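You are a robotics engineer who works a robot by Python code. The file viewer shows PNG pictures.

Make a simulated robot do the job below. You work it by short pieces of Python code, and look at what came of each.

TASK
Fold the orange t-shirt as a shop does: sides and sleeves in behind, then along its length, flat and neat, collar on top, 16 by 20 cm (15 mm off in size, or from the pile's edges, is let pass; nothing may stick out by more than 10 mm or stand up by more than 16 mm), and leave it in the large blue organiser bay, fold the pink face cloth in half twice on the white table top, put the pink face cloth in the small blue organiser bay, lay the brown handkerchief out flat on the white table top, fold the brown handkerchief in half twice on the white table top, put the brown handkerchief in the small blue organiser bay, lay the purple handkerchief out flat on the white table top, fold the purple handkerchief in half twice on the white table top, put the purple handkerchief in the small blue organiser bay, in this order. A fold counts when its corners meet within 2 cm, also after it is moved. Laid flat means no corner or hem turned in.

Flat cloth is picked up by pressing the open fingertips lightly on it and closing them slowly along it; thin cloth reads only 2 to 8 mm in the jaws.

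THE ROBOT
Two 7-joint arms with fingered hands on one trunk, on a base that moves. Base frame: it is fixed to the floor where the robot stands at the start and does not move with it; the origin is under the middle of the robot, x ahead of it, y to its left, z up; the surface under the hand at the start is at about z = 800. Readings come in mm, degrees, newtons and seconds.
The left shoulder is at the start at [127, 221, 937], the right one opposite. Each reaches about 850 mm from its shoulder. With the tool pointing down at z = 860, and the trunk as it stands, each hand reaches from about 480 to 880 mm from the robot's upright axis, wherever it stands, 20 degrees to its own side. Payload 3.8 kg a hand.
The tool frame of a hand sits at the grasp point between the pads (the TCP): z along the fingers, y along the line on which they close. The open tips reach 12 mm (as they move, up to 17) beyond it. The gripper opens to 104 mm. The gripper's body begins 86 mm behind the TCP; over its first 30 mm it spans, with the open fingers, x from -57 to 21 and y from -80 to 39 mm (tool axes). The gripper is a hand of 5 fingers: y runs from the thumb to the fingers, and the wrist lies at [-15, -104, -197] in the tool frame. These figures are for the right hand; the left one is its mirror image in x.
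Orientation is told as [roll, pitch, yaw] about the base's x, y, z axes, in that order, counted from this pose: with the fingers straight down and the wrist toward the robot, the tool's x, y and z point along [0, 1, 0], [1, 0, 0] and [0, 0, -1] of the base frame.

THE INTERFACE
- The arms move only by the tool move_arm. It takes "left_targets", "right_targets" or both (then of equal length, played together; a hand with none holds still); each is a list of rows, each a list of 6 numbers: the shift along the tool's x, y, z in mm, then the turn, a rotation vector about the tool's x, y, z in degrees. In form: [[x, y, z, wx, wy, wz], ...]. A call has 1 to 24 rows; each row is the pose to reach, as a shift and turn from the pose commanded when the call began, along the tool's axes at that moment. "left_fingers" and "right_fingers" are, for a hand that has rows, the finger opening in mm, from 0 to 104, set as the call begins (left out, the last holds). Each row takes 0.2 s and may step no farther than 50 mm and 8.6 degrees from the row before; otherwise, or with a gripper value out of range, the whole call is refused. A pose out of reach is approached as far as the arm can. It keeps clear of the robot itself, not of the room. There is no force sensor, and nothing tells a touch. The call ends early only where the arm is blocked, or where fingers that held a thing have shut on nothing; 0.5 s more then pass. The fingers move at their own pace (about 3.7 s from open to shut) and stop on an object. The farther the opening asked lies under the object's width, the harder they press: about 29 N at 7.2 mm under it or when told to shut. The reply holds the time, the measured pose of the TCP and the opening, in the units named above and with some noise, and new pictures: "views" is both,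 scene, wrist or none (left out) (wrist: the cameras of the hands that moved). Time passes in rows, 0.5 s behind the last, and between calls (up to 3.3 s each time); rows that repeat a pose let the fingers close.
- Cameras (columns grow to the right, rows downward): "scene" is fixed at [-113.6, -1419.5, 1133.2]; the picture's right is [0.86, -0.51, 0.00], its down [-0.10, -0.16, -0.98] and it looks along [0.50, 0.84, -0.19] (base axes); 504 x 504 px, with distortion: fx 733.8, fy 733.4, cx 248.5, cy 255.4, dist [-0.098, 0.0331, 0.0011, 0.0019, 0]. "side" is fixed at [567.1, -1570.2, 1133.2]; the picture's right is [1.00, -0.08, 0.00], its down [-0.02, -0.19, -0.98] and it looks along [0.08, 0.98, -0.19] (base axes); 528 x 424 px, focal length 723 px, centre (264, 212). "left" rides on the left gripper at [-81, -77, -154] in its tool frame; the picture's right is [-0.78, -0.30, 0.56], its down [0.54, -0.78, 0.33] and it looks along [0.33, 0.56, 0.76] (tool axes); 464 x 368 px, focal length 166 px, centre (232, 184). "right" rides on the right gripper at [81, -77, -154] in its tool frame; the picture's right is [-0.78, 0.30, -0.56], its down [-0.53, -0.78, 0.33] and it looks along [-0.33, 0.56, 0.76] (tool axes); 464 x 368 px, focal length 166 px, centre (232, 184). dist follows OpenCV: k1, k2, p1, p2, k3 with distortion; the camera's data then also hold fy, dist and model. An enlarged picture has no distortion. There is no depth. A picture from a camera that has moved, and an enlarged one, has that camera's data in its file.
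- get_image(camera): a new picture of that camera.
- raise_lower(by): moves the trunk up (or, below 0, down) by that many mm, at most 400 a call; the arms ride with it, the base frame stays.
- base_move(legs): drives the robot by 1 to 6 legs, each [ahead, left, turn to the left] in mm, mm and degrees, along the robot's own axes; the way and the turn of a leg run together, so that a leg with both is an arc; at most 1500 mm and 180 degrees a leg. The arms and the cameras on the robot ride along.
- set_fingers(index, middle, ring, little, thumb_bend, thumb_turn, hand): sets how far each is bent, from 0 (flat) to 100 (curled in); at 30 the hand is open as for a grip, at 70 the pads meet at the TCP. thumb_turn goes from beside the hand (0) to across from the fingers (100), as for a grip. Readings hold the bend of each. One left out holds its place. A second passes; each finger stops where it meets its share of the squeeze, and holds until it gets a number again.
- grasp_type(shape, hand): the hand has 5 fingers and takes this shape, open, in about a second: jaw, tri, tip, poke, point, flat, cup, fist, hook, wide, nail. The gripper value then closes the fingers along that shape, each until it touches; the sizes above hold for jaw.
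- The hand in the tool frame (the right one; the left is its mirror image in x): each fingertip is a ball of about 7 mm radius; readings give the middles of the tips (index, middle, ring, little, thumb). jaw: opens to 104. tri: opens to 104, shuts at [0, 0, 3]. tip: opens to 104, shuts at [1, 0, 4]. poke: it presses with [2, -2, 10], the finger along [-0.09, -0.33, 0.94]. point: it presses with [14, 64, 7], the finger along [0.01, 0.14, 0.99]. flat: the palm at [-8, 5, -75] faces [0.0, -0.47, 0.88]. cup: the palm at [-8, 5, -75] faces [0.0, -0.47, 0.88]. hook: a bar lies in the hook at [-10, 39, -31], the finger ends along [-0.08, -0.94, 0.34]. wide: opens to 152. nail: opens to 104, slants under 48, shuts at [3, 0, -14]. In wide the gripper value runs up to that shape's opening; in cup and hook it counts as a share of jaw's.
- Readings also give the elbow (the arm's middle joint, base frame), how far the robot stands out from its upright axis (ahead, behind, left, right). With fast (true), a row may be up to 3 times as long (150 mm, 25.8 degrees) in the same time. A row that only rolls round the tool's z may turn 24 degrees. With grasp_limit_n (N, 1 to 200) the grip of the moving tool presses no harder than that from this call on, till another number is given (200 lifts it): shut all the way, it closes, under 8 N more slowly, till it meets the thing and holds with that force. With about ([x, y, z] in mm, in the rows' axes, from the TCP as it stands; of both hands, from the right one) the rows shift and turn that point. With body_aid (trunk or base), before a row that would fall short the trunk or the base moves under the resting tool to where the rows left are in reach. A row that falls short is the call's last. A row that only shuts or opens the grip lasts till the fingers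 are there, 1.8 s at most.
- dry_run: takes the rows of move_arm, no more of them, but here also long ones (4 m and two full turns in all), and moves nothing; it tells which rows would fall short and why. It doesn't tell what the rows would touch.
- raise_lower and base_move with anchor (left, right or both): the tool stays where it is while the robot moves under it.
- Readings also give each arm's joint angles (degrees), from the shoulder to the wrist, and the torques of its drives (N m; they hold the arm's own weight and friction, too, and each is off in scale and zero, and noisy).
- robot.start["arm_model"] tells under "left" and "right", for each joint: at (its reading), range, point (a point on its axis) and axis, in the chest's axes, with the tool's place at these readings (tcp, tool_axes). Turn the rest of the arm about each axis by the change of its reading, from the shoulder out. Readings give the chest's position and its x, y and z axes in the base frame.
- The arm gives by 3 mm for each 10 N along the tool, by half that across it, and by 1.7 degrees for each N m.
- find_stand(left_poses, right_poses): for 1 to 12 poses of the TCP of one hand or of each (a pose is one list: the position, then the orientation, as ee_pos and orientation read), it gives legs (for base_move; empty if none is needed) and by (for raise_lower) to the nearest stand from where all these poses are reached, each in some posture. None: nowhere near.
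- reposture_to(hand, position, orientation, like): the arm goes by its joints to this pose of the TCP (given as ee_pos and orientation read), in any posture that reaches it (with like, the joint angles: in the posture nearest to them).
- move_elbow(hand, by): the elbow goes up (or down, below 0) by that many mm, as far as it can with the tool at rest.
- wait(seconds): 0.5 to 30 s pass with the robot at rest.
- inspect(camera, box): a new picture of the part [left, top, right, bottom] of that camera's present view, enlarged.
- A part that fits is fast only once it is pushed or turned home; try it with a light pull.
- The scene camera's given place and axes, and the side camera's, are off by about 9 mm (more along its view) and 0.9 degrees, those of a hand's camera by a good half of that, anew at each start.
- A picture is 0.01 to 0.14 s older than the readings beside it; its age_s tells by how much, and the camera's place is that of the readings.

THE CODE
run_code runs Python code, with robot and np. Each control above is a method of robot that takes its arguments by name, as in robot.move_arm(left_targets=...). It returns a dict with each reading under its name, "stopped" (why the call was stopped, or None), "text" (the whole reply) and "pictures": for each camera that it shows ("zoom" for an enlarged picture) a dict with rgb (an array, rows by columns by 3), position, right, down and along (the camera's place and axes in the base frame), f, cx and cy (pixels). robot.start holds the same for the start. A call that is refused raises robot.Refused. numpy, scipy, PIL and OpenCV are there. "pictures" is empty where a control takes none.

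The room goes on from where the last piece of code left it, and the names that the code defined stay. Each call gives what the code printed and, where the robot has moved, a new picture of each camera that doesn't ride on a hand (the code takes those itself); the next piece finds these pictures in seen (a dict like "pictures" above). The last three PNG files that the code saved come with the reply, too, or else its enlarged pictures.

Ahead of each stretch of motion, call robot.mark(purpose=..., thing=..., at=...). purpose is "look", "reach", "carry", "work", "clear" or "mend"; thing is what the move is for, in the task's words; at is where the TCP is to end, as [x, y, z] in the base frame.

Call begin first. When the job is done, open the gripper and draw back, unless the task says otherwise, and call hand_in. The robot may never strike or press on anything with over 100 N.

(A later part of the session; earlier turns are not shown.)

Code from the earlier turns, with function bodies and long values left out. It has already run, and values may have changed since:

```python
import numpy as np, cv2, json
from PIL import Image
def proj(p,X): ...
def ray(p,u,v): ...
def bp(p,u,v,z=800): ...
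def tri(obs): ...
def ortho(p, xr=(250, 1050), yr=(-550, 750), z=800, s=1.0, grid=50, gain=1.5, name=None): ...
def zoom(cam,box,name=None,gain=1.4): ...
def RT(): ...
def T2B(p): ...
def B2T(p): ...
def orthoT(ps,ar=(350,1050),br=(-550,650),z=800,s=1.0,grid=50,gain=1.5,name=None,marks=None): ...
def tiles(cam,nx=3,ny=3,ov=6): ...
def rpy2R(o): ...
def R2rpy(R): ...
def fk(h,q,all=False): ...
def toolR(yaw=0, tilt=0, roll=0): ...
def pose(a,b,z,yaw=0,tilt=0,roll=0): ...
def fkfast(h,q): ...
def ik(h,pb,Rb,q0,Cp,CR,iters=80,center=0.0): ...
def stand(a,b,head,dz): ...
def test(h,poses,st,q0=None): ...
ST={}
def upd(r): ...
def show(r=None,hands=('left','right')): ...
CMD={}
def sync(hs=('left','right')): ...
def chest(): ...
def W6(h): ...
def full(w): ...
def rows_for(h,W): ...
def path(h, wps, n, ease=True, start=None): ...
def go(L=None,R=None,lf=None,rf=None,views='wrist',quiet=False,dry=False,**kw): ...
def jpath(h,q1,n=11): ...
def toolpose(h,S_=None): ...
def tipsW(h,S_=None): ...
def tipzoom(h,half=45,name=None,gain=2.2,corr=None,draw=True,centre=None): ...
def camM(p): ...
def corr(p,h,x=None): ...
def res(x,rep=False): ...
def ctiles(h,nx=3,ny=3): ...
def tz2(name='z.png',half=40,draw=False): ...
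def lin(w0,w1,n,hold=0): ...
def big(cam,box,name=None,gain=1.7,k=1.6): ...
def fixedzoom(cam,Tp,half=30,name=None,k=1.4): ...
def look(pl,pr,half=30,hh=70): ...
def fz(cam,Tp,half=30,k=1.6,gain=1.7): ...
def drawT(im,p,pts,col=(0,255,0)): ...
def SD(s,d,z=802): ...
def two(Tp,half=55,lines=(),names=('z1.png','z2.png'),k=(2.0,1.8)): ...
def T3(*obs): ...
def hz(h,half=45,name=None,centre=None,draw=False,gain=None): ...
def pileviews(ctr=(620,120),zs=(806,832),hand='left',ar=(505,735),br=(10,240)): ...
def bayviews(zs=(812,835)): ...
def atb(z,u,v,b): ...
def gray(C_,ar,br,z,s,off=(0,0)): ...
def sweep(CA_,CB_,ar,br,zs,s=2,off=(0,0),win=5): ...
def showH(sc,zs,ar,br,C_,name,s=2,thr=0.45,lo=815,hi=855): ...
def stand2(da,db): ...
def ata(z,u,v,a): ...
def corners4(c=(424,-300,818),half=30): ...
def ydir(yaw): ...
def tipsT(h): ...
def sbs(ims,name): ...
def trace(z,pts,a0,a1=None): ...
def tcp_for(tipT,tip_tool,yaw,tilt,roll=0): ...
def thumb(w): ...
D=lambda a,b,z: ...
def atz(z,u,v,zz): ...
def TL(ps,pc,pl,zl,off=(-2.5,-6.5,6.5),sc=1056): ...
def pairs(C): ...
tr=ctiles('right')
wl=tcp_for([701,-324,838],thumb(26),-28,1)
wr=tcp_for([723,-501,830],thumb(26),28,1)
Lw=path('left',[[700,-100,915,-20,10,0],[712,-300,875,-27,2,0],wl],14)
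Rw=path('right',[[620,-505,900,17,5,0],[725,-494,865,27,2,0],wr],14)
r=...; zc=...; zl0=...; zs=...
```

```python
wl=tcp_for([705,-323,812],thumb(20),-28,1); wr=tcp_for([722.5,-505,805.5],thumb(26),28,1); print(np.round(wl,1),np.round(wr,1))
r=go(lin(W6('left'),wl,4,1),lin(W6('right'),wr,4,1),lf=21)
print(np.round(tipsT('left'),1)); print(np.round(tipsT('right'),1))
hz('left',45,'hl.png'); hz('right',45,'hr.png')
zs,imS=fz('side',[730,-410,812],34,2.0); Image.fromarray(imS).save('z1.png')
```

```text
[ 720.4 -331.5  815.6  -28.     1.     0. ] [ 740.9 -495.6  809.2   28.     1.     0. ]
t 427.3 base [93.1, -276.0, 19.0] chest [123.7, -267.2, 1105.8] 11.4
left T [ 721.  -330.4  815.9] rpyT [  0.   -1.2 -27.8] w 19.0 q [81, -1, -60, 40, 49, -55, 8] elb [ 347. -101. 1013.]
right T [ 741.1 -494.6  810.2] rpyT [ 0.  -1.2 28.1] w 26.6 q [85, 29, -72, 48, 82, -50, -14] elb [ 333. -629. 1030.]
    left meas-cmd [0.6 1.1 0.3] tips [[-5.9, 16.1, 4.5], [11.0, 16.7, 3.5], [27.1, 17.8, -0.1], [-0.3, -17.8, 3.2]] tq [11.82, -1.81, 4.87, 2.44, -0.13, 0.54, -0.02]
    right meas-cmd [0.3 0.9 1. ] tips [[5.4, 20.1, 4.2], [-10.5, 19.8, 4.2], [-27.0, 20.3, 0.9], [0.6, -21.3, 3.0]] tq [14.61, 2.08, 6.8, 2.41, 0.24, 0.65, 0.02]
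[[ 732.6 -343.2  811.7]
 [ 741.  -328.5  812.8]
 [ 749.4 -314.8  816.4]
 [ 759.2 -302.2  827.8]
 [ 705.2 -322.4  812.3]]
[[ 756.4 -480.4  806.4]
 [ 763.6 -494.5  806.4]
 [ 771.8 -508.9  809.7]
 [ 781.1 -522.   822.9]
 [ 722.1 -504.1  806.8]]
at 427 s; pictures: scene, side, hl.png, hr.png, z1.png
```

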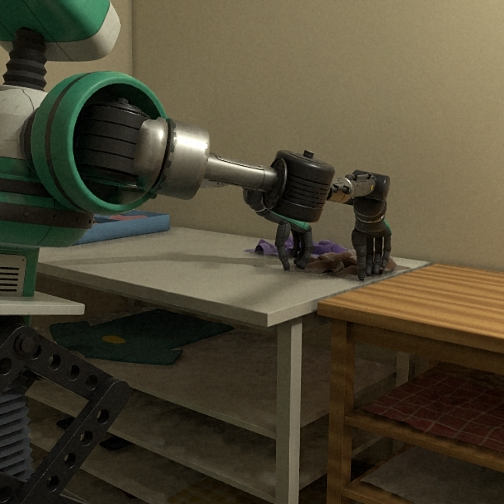

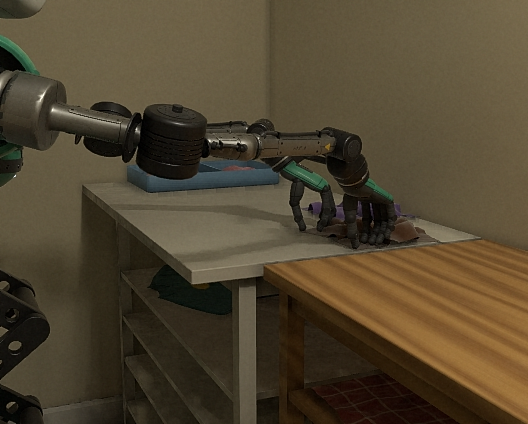

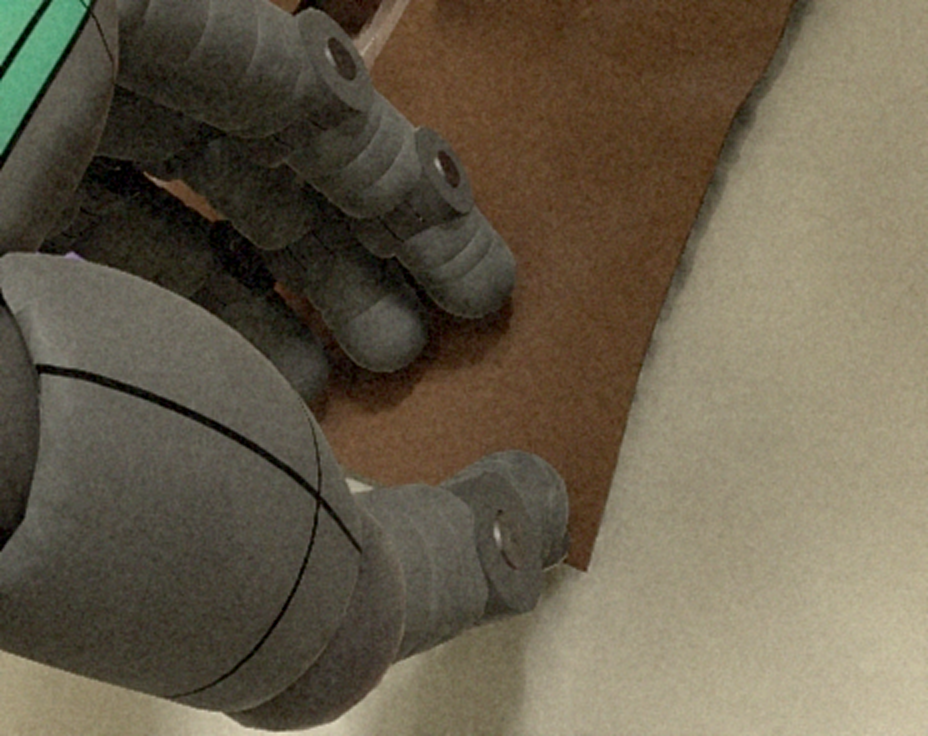

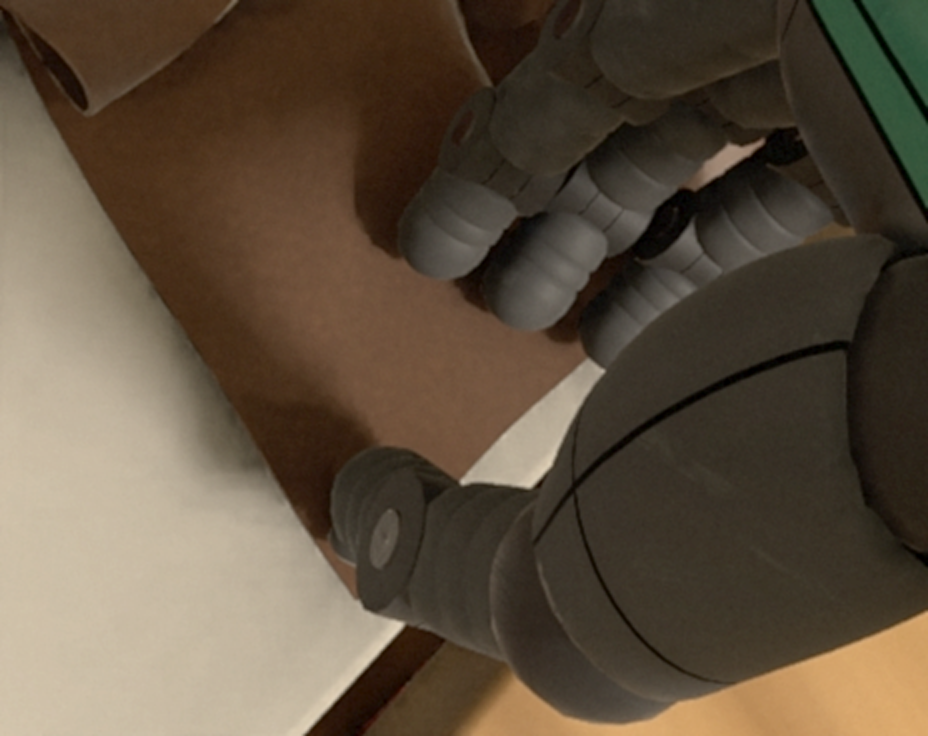

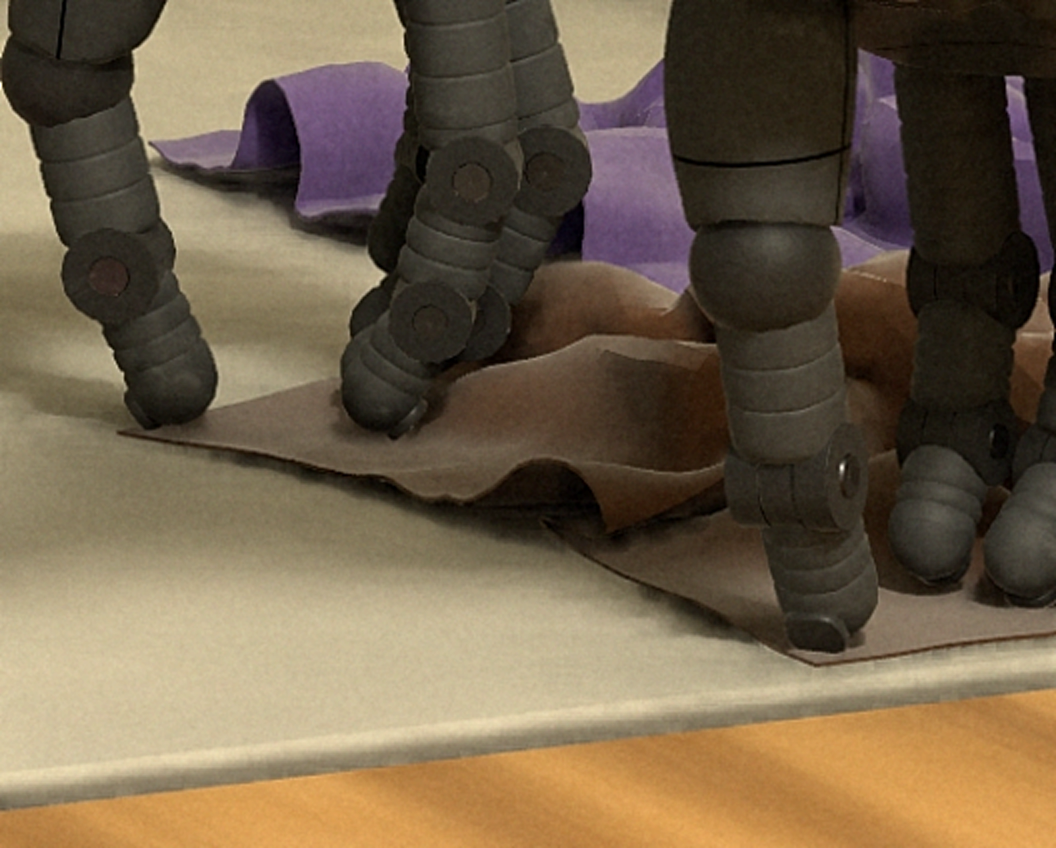

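```python
r=go([W6('left')+D(0,0,-3.2)],[W6('right')+D(0,0,-2.3)],views=None)
ez=[(np.array(ST[h+'_ee_pos'])-CMD[h][0])[2] for h in('left','right')]; print(ez)
if min(ez)>1.4:
    L0=W6('left'); R0_=W6('right')
    r=go(lin(L0,L0+ydir(-28)*8,5,2),lin(R0_,R0_+ydir(28)*11,5,2),lf=0,rf=0)
    hz('left',45,'hl.png'); hz('right',45,'hr.png')
    zs,imS=fz('side',[730,-410,812],34,2.0); Image.fromarray(imS).save('z1.png')
```

```text
t 427.9 base [93.1, -276.0, 19.0] chest [122.7, -267.2, 1106.0] 11.3
left T [ 720.5 -330.4  815.7] rpyT [  0.   -1.2 -27.9] w 19.4 q [81, -1, -60, 40, 49, -55, 8] elb [ 348. -102. 1013.]
right T [ 740.9 -494.8  810.1] rpyT [ 0.  -1.2 28.1] w 26.6 q [85, 29, -72, 48, 82, -50, -14] elb [ 333. -629. 1030.]
    left meas-cmd [0.1 1.2 3.3] tips [[-5.9, 16.1, 4.5], [11.0, 16.7, 3.5], [27.1, 17.8, -0.1], [-0.3, -17.8, 3.2]] tq [10.73, -1.68, 3.91, 2.04, -0.03, 0.26, -0.03]
    right meas-cmd [0.  0.8 3.2] tips [[5.4, 20.1, 4.2], [-10.5, 19.8, 4.2], [-27.0, 20.3, 0.9], [0.6, -21.3, 3.0]] tq [13.72, 1.6, 5.7, 2.07, 0.18, 0.34, 0.03]
[np.float64(3.2915950120441266), np.float64(3.2392377927320695)]
t 429.8 base [93.1, -275.9, 19.0] chest [122.6, -267.1, 1105.6] 11.3
left T [ 727.  -334.6  816. ] rpyT [  0.   -1.2 -27.9] w 0.0 q [86, -3, -68, 33, 58, -51, 7] elb [ 351. -113. 1031.]
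right T [ 750.5 -489.1  810.2] rpyT [-0.1 -1.3 28.1] w 0.0 q [86, 25, -72, 42, 83, -50, -17] elb [ 339. -612. 1032.]
    left meas-cmd [-0.5  0.7  3.6] tips [[-6.0, -0.9, 4.0], [10.7, -0.8, 4.1], [26.8, 0.1, -0.6], [2.2, -5.1, 2.9]] tq [10.07, -0.73, 3.64, 1.75, -0.43, 0.52, 0.02]
    right meas-cmd [-0.1  1.3  3.3] tips [[7.1, 0.5, 3.3], [-12.5, 1.0, 4.8], [-27.9, -1.3, 0.0], [-1.1, -6.2, 2.7]] tq [13.22, 1.83, 5.06, 1.85, 0.14, 0.41, 0.0]
at 431 s; pictures: scene, side, hl.png, hr.png, z1.png
```

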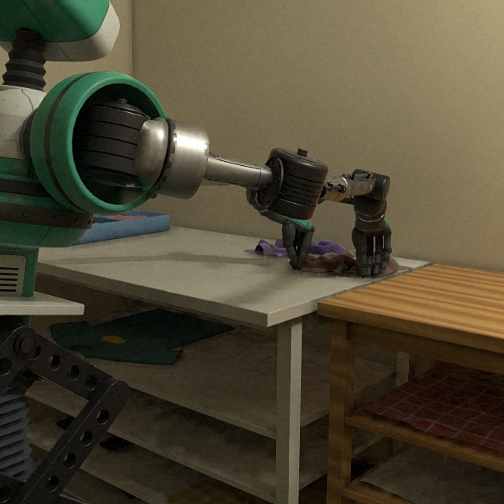

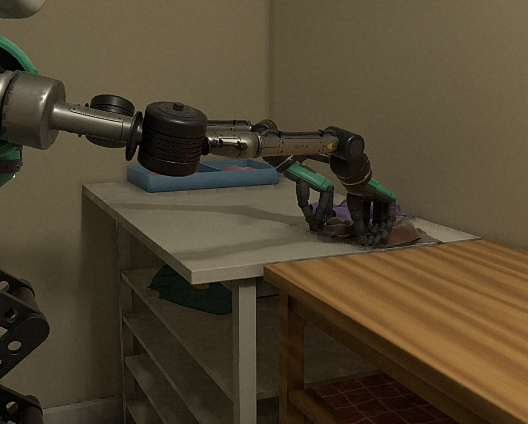

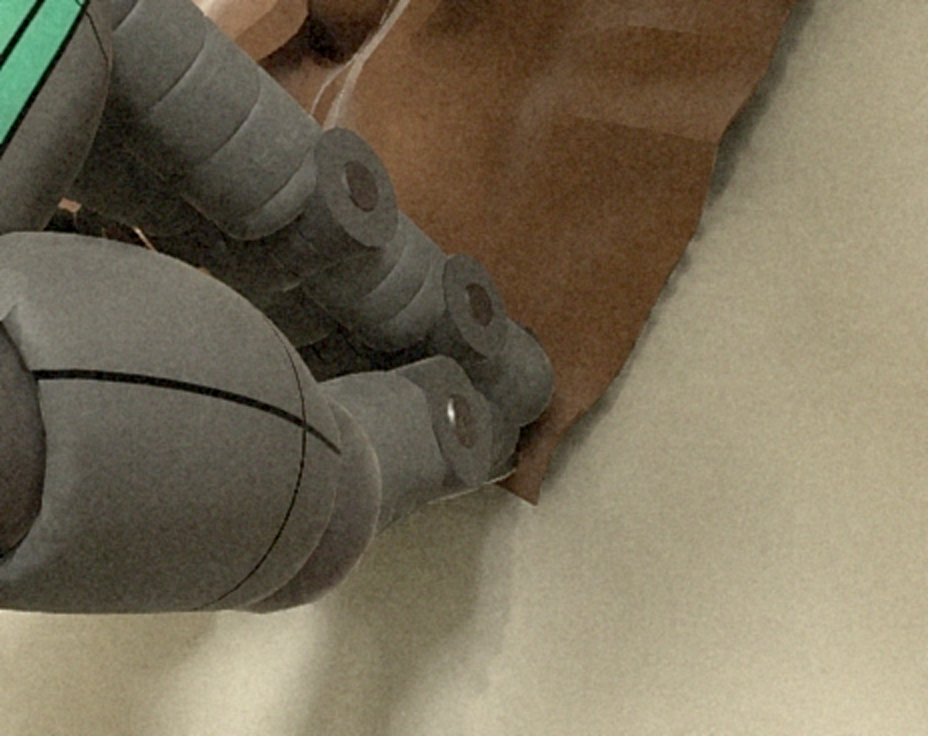

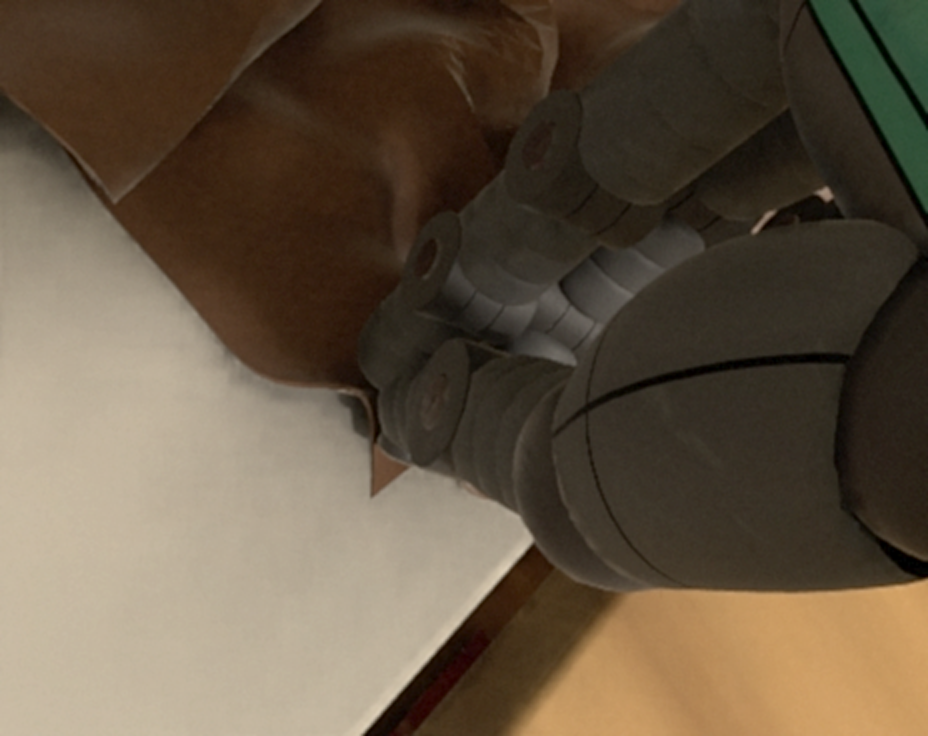

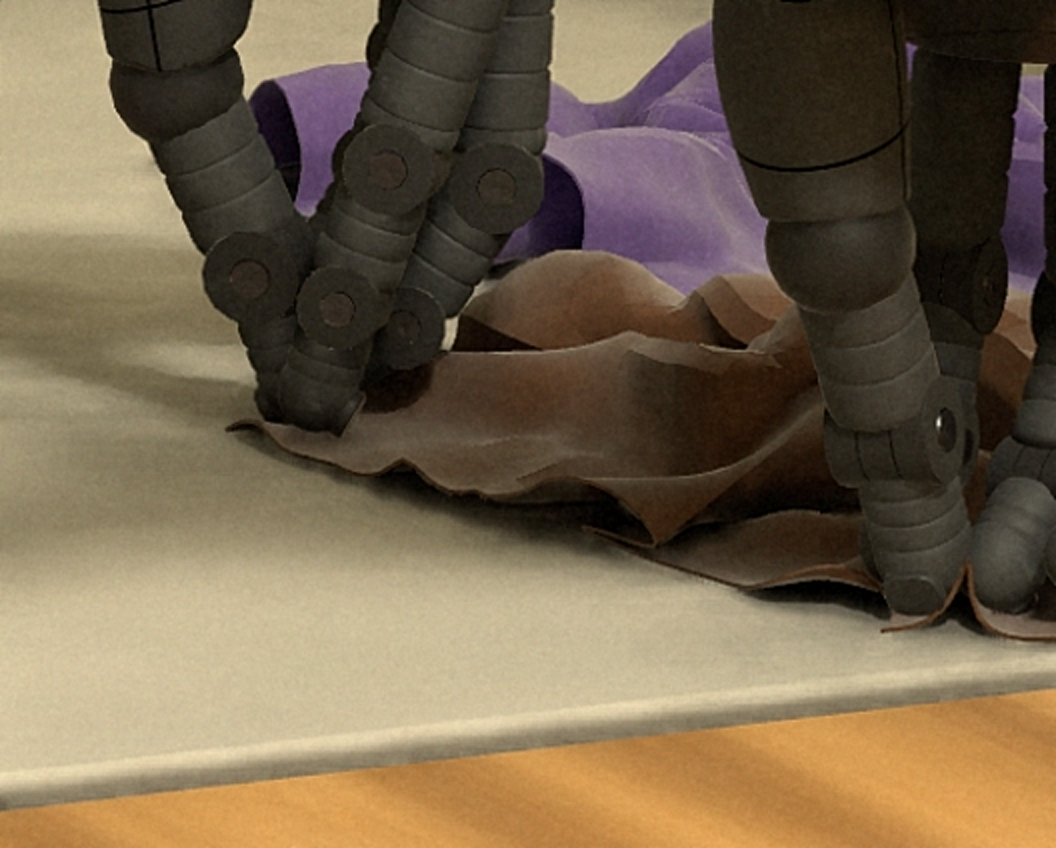

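```python
import inspect as _ins
wl=W6('left'); wr=W6('right'); print(wl,wr)
robot.mark(purpose='work',thing='brown handkerchief',at=list(T2B([745,-415,880])))
L=path('left',[[wl[0],wl[1],835,-28,3,0],[wl[0]+3,wl[1]+3,880,-27,8,0]],6)
R=path('right',[[wr[0],wr[1],830,28,3,0],[wr[0]-3,wr[1]-3,875,27,8,0]],6)
r=go(L,R)
zs,zc=two([780,-400,850],half=70)
a=hz('left',80,gain=2.4); b=hz('right',80); sbs([a[1],b[1]],'h.png')
```

```text
[ 727.49767987 -335.30199959  812.40840499  -28.            1.
    0.        ] [ 750.57664494 -490.41115409  806.86076221   28.            1.
    0.        ]
t 432.7 base [93.1, -276.0, 19.0] chest [124.9, -267.1, 1104.8] 11.5
left T [ 731.3 -330.9  879.5] rpyT [ -0.1  -7.9 -26.8] w 0.0 q [88, 6, -69, 51, 55, -53, 18] elb [ 356.  -65. 1038.]
right T [ 747.6 -493.   875. ] rpyT [ 0.  -8.1 27. ] w 0.0 q [88, 36, -72, 58, 81, -48, -8] elb [ 321. -659. 1048.]
    left meas-cmd [ 0.8  1.4 -0.5] tips [[-6.7, 4.2, 3.1], [11.4, 3.4, 4.1], [27.3, 4.0, 0.0], [1.2, -4.2, 2.3]] tq [12.93, -1.08, 7.47, 1.86, -0.15, 0.69, 0.0]
    right meas-cmd [0.1 0.4 0. ] tips [[7.1, 0.5, 3.3], [-11.5, 3.5, 6.4], [-27.9, -1.3, 0.0], [-1.8, 2.5, 1.6]] tq [15.59, 2.1, 9.82, 1.93, 0.39, 0.88, 0.05]
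at 433 s; pictures: scene, side, z1.png, z2.png, h.png
```

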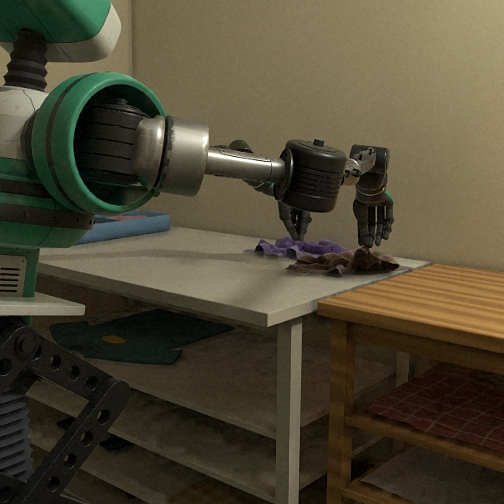

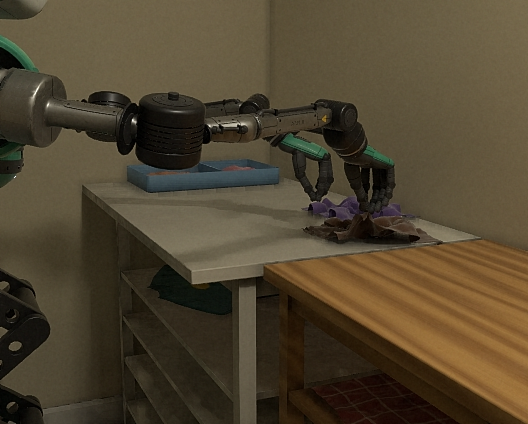

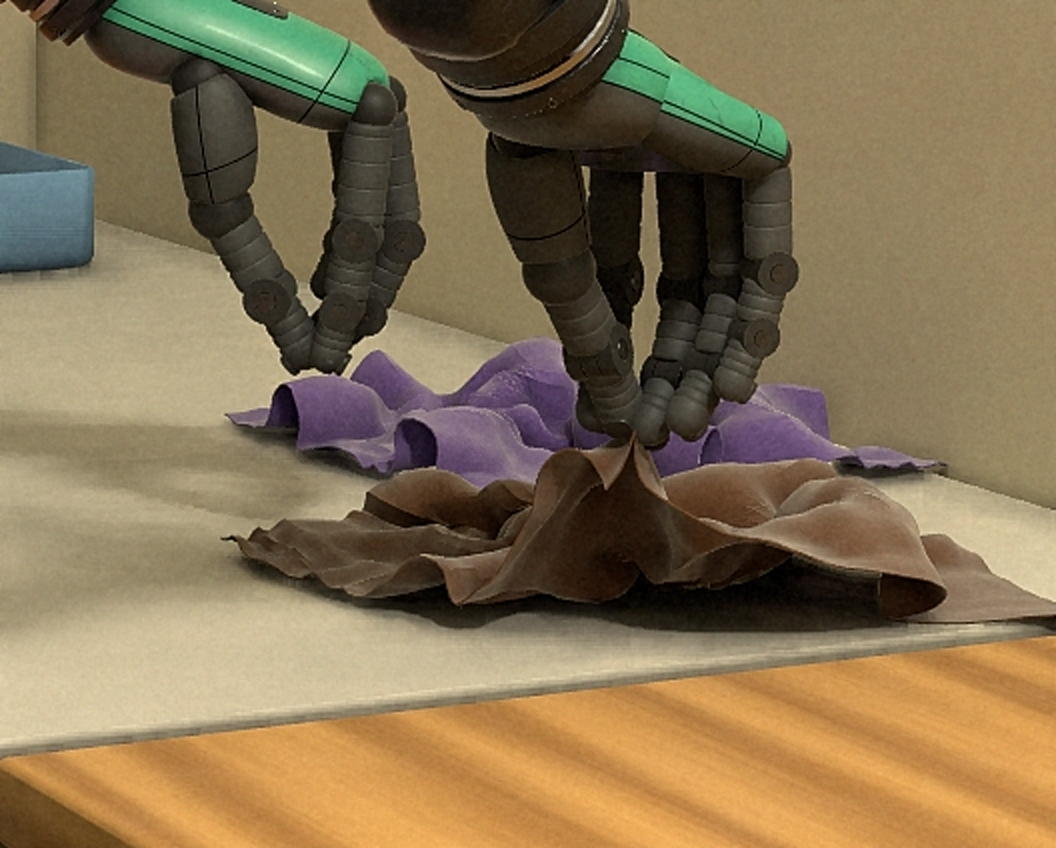

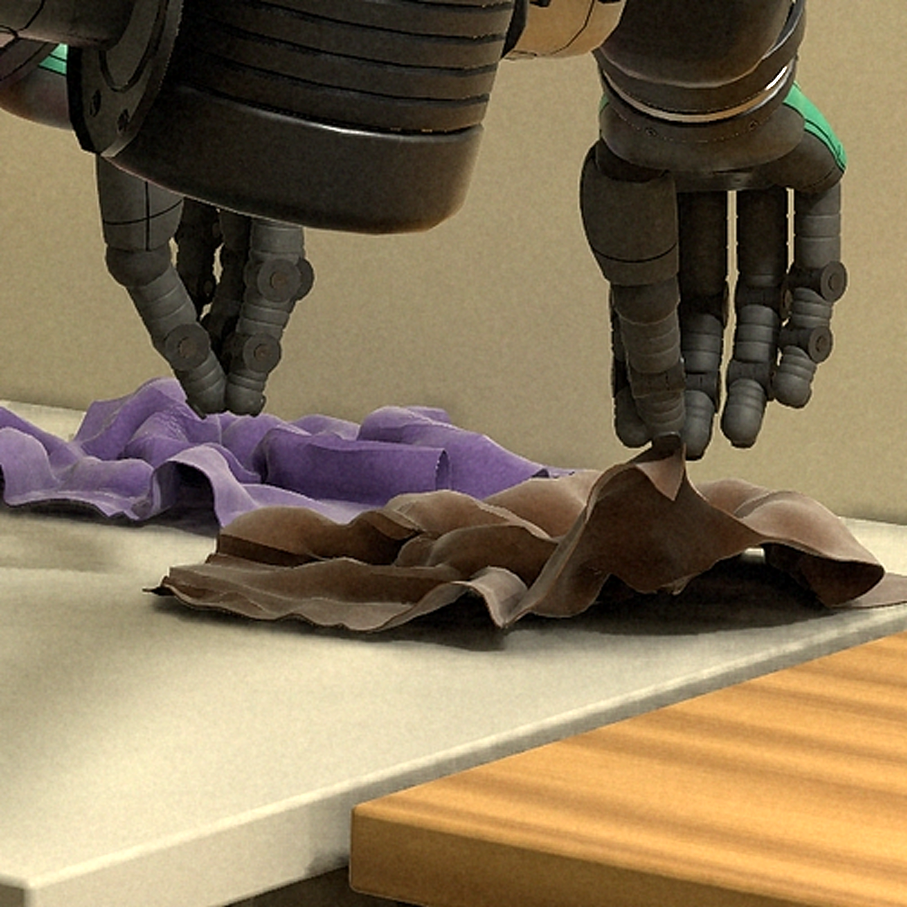

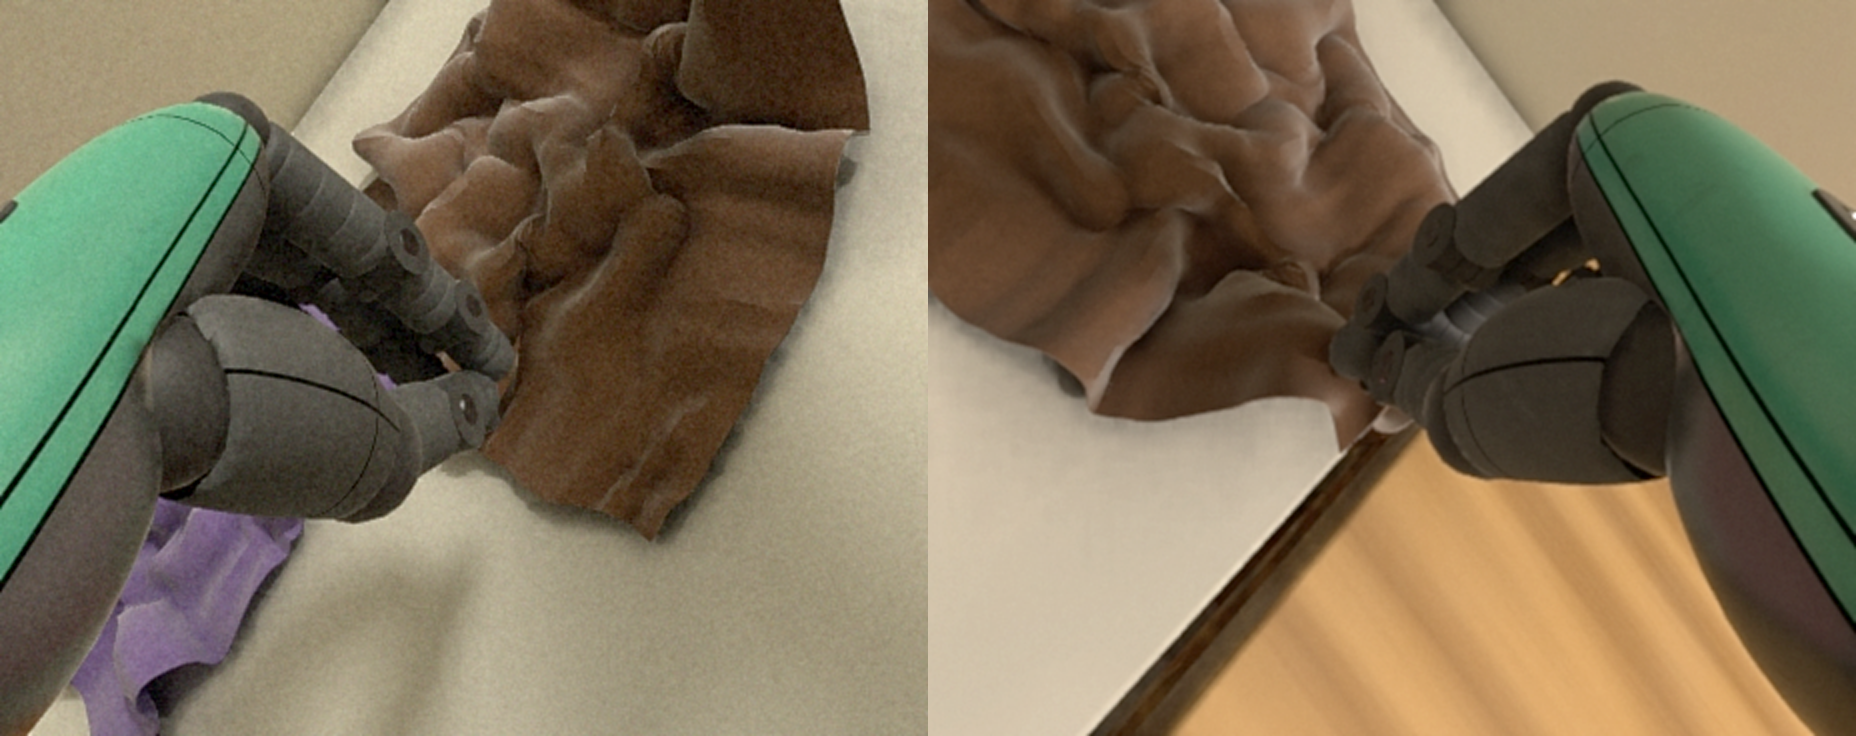

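```python
tl=ctiles('left')
orthoT(tl,(660,860),(-460,-260),z=805,s=4.5,grid=20,gain=2.4,name='o.png')
z,im=hz('right',35,name='hr.png',gain=2.6)
print(tipsT('left').round(1)); print(tipsT('right').round(1))
```

```text
[[ 732.4 -339.   877. ]
 [ 740.  -322.5  875.9]
 [ 747.2 -308.3  880. ]
 [ 754.3 -295.1  892.5]
 [ 728.4 -328.1  876.6]]
[[ 745.3 -486.2  871.8]
 [ 756.8 -501.2  869.2]
 [ 759.2 -518.4  874.8]
 [ 767.3 -531.3  887.1]
 [ 750.9 -493.3  873.8]]
at 433 s; pictures: o.png, hr.png
```

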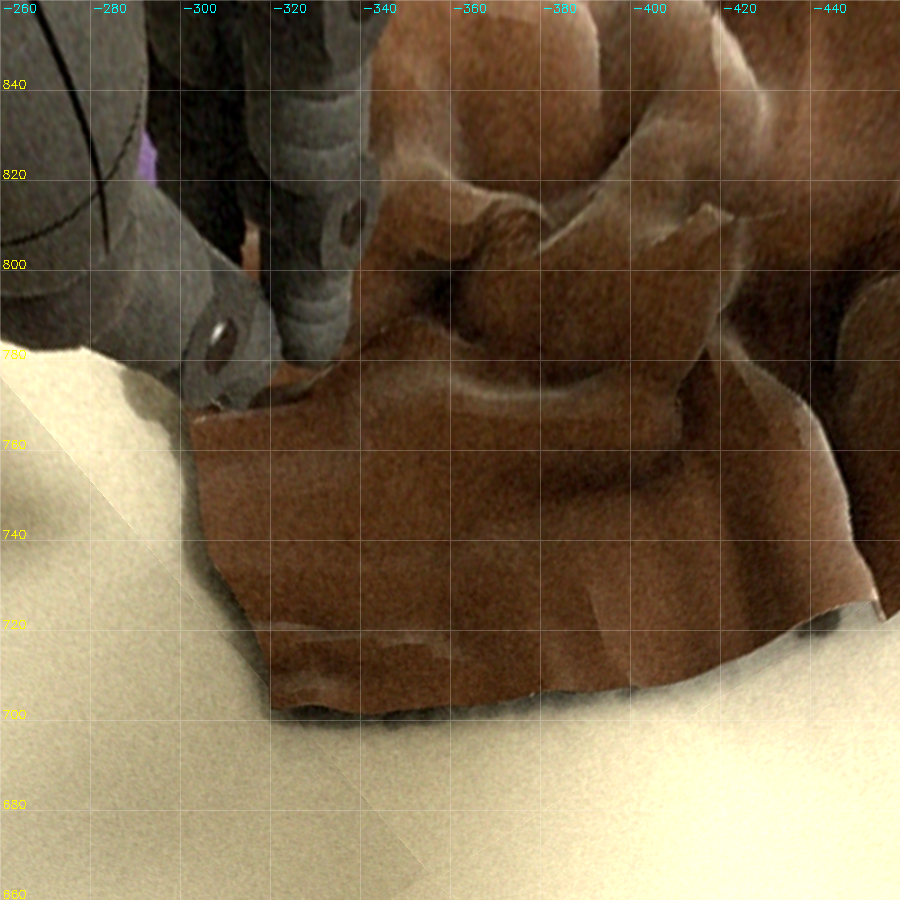

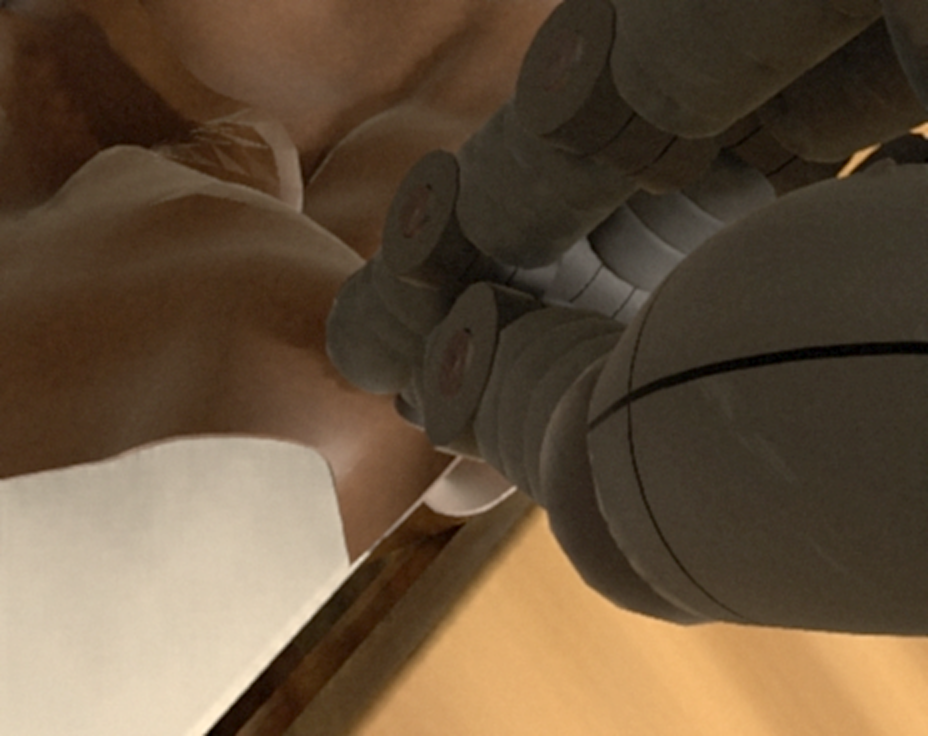

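```python
zl=a[0]
T3((zs,222,540),(zc,143,591))
T3((zs,222,540),(zc,143,591),(zl,652/2,541/2))
for zz in (805,812,818,824): print(zz,atz(zl,652/2,541/2,zz))
zs2,zc2=two([720,-340,815],half=30)
```

```text
[ 700.8 -324.6  803. ] [array([-0.2, -1.2]), array([0.4, 1.1])]
[ 703.7 -320.8  802.1] [array([ 2.3, -1.5]), array([-3.2,  0.9]), array([ 0.8, -0.9])]
805 [ 702.5 -320.6  805. ]
812 [ 699.5 -321.9  812. ]
818 [ 697. -323.  818.]
824 [ 694.5 -324.1  824. ]
at 433 s; pictures: z1.png, z2.png
```

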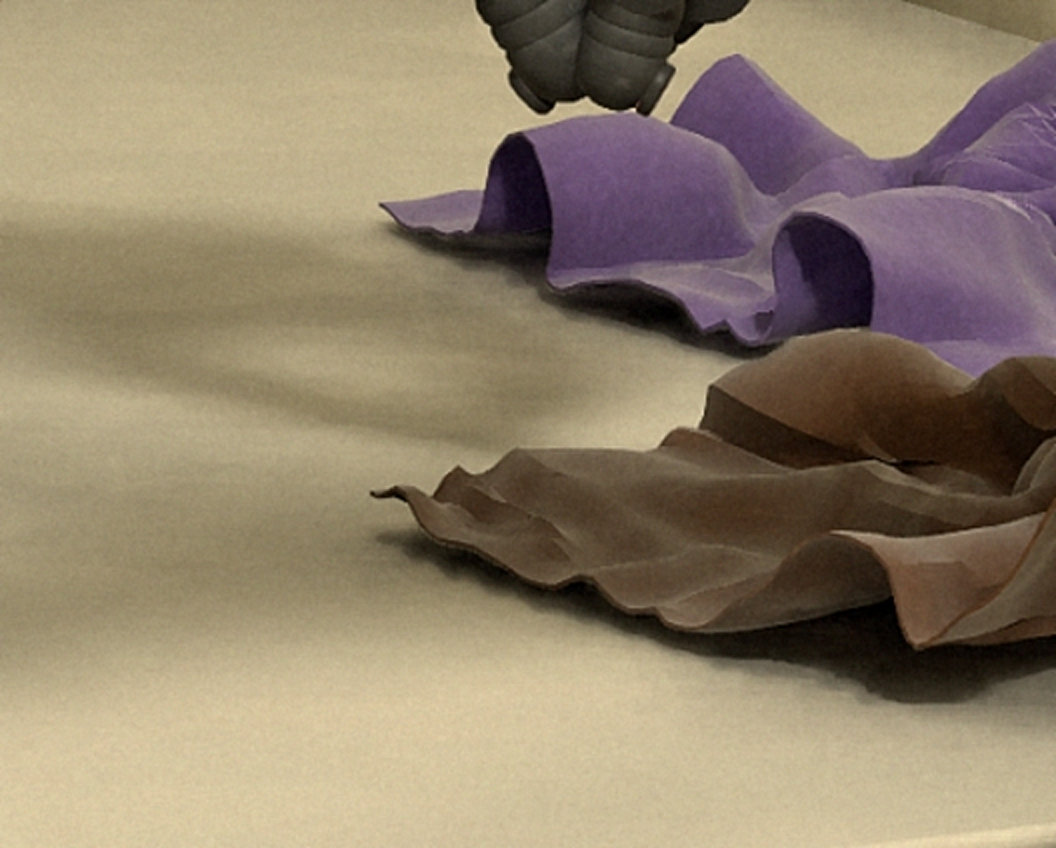

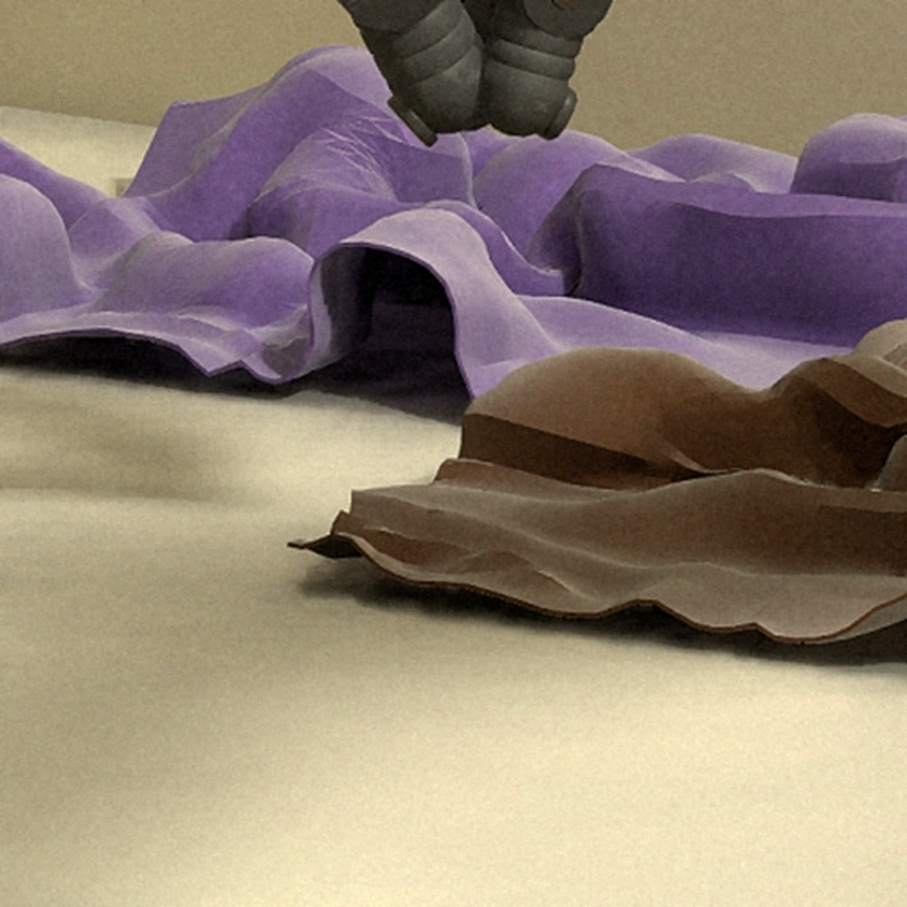

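```python
yw=-33
w=tcp_for([712,-331,809.5],thumb(36),yw,0); print(np.round(w,1))
w[2]=812.5
robot.mark(purpose='mend',thing='brown handkerchief',at=list(T2B(w[:3])))
L=list(path('left',[np.array(w)+D(0,0,22),np.array(w)+D(0,0,4)],7))+[np.array(w)]
r=go(L,dry=True)
if 'every row' in r['text']:
    r=go(L,lf=36); print(tipsT('left').round(1))
    zs2,zc2=two([735,-345,815],half=30); a=hz('left',45,name='h.png')
```

```text
[ 733.4 -345.2  812.8  -33.     0.     0. ]
left hand would fall short: row 7 (row 7: the arm is stretched; short by 10.0 mm and 0.0 degrees; the last pose is in reach with the trunk moved by -100.0 mm; with body_aid the robot looks for a place from which the rows are in reach)
left fingertips at the last pose, as now bent (base frame): [[808.0, -95.0, 808.0], [812.0, -77.0, 808.0], [817.0, -62.0, 812.0], [822.0, -48.0, 825.0], [802.0, -85.0, 810.0]]
at 433 s; pictures: scene, side
```

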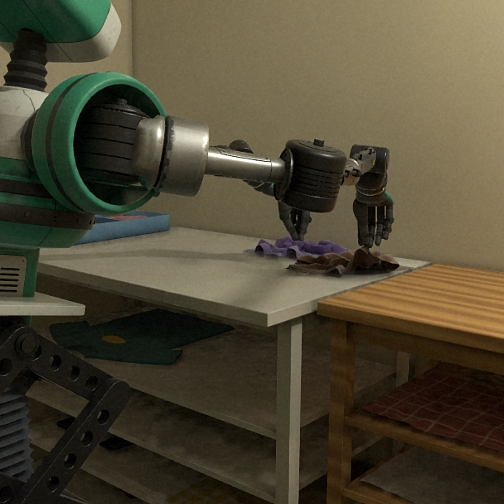

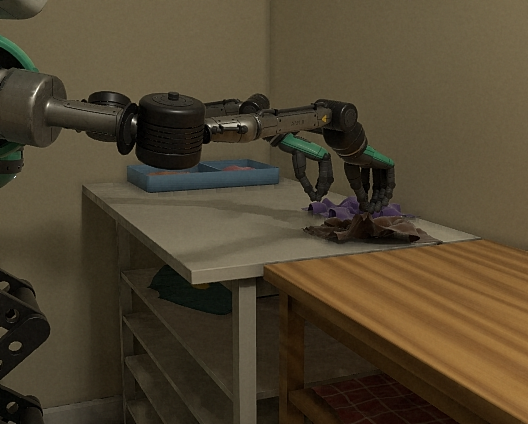

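```python
import io,contextlib
def ok(L=None,R=None):
    with contextlib.redirect_stdout(io.StringIO()):
        r=go(L,R,dry=True)
    return 'every row' in r['text'], r['text'][:160]
for yw in (-28,-25,-22,-18):
    w=np.array(tcp_for([712,-331,809.5],thumb(36),yw,0)); w[2]=811.5
    for ex in (0,5,10):
        w2=w+ex*ydir(yw)
        print(yw,ex,w2.round(1),ok([w2+D(0,0,30),w2]))
```

```text
-28 0 [ 734.6 -343.3  811.5  -28.     0.     0. ] (True, 'every row is in reach\nleft fingertips at the last pose, as now bent (base frame): [[810.0, -92.0, 807.0], [811.0, -74.0, 807.0], [815.0, -59.0, 811.0], [819.0, ')
-28 5 [ 739.  -345.7  811.5  -28.     0.     0. ] (False, 'left hand would fall short: row 2 (row 2: the arm is stretched; short by 22.0 mm and 0.0 degrees; the last pose is in reach with the trunk moved by -150.0 mm; w')
-28 10 [ 743.4 -348.   811.5  -28.     0.     0. ] (False, 'left hand would fall short: row 1, 2 (row 1: the arm is stretched; short by 7.0 mm and 1.0 degrees; the last pose is in reach with the trunk moved by -150.0 mm;')
-25 0 [ 735.2 -342.1  811.5  -25.     0.     0. ] (True, 'every row is in reach\nleft fingertips at the last pose, as now bent (base frame): [[810.0, -91.0, 807.0], [811.0, -73.0, 807.0], [814.0, -57.0, 811.0], [817.0, ')
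-25 5 [ 739.7 -344.2  811.5  -25.     0.     0. ] (False, 'left hand would fall short: row 2 (row 2: the arm is stretched; short by 25.0 mm and 0.0 degrees; the last pose is in reach with the trunk moved by -150.0 mm; w')
-25 10 [ 744.2 -346.4  811.5  -25.     0.     0. ] (False, 'left hand would fall short: row 1, 2 (row 1: the arm is stretched; short by 5.0 mm and 1.0 degrees; the last pose is in reach with the trunk moved by -150.0 mm;')
-22 0 [ 735.7 -340.9  811.5  -22.     0.     0. ] (True, 'every row is in reach\nleft fingertips at the last pose, as now bent (base frame): [[811.0, -89.0, 807.0], [811.0, -71.0, 807.0], [812.0, -55.0, 811.0], [815.0, ')
-22 5 [ 740.4 -342.8  811.5  -22.     0.     0. ] (False, 'left hand would fall short: row 2 (row 2: the arm is stretched; short by 19.0 mm and 0.0 degrees; the last pose is in reach with the trunk moved by -150.0 mm; w')
-22 10 [ 745.  -344.7  811.5  -22.     0.     0. ] (False, 'left hand would fall short: row 1, 2 (row 1: the arm is stretched; short by 4.0 mm and 1.0 degrees; the last pose is in reach with the trunk moved by -150.0 mm;')
-18 0 [ 736.3 -339.2  811.5  -18.     0.     0. ] (True, 'every row is in reach\nleft fingertips at the last pose, as now bent (base frame): [[811.0, -87.0, 807.0], [810.0, -69.0, 807.0], [811.0, -53.0, 811.0], [812.0, ')
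-18 5 [ 741.1 -340.8  811.5  -18.     0.     0. ] (False, 'left hand would fall short: row 2 (row 2: the arm is stretched; short by 9.0 mm and 0.0 degrees; the last pose is in reach with the trunk moved by -100.0 mm; wi')
-18 10 [ 745.9 -342.3  811.5  -18.     0.     0. ] (False, 'left hand would fall short: row 1, 2 (row 1: the arm is stretched; short by 4.0 mm and 1.0 degrees; the last pose is in reach with the trunk moved by -150.0 mm;')
at 433 s; pictures: scene, side
```

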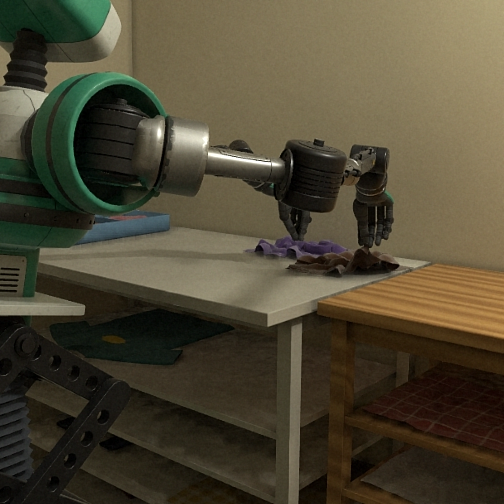

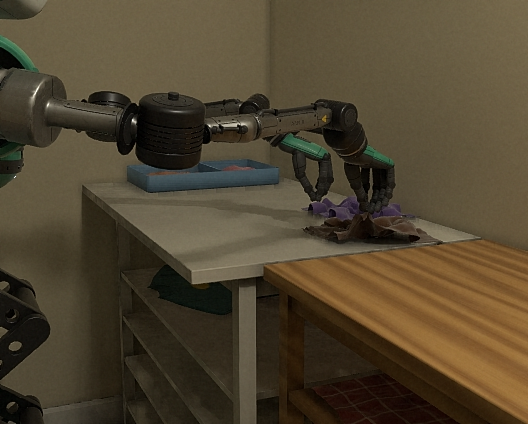

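```python
yw=-24
w=np.array(tcp_for([710,-330.5,809.5],thumb(36),yw,0)); w[2]=812.5; print(w.round(1))
robot.mark(purpose='mend',thing='brown handkerchief',at=list(T2B(w[:3])))
L=list(path('left',[w+D(-1,0,22),w+D(0,0,4)],7))+[w]
o=ok(L); print(o)
if o[0]:
    r=go(L,lf=36); print(tipsT('left').round(1))
    zs2,zc2=two([735,-345,815],half=30); a=hz('left',45,name='h.png')
```

```text
[ 733.4 -341.2  812.5  -24.     0.     0. ]
(True, 'every row is in reach\nleft fingertips at the last pose, as now bent (base frame): [[808.0, -91.0, 808.0], [809.0, -73.0, 808.0], [811.0, -57.0, 812.0], [814.0, ')
t 434.8 base [93.1, -275.9, 19.0] chest [123.4, -266.9, 1105.9] 11.4
left T [ 733.9 -340.8  816.2] rpyT [  0.1  -0.2 -23.9] w 37.1 q [90, -9, -76, 22, 66, -48, 8] elb [ 348. -144. 1049.]
    left meas-cmd [0.6 0.4 3.7] tips [[-5.8, 25.3, 3.2], [11.2, 25.3, 2.9], [26.7, 25.0, -0.1], [0.4, -25.8, 2.7]] tq [10.18, -1.43, 2.8, 1.01, -0.27, 0.13, -0.04]
[[ 754.7 -356.4  813.1]
 [ 761.6 -340.8  813.4]
 [ 767.6 -326.5  816.4]
 [ 776.7 -312.9  828.9]
 [ 710.5 -330.   813.4]]
at 435 s; pictures: scene, side, z1.png, z2.png, h.png
```

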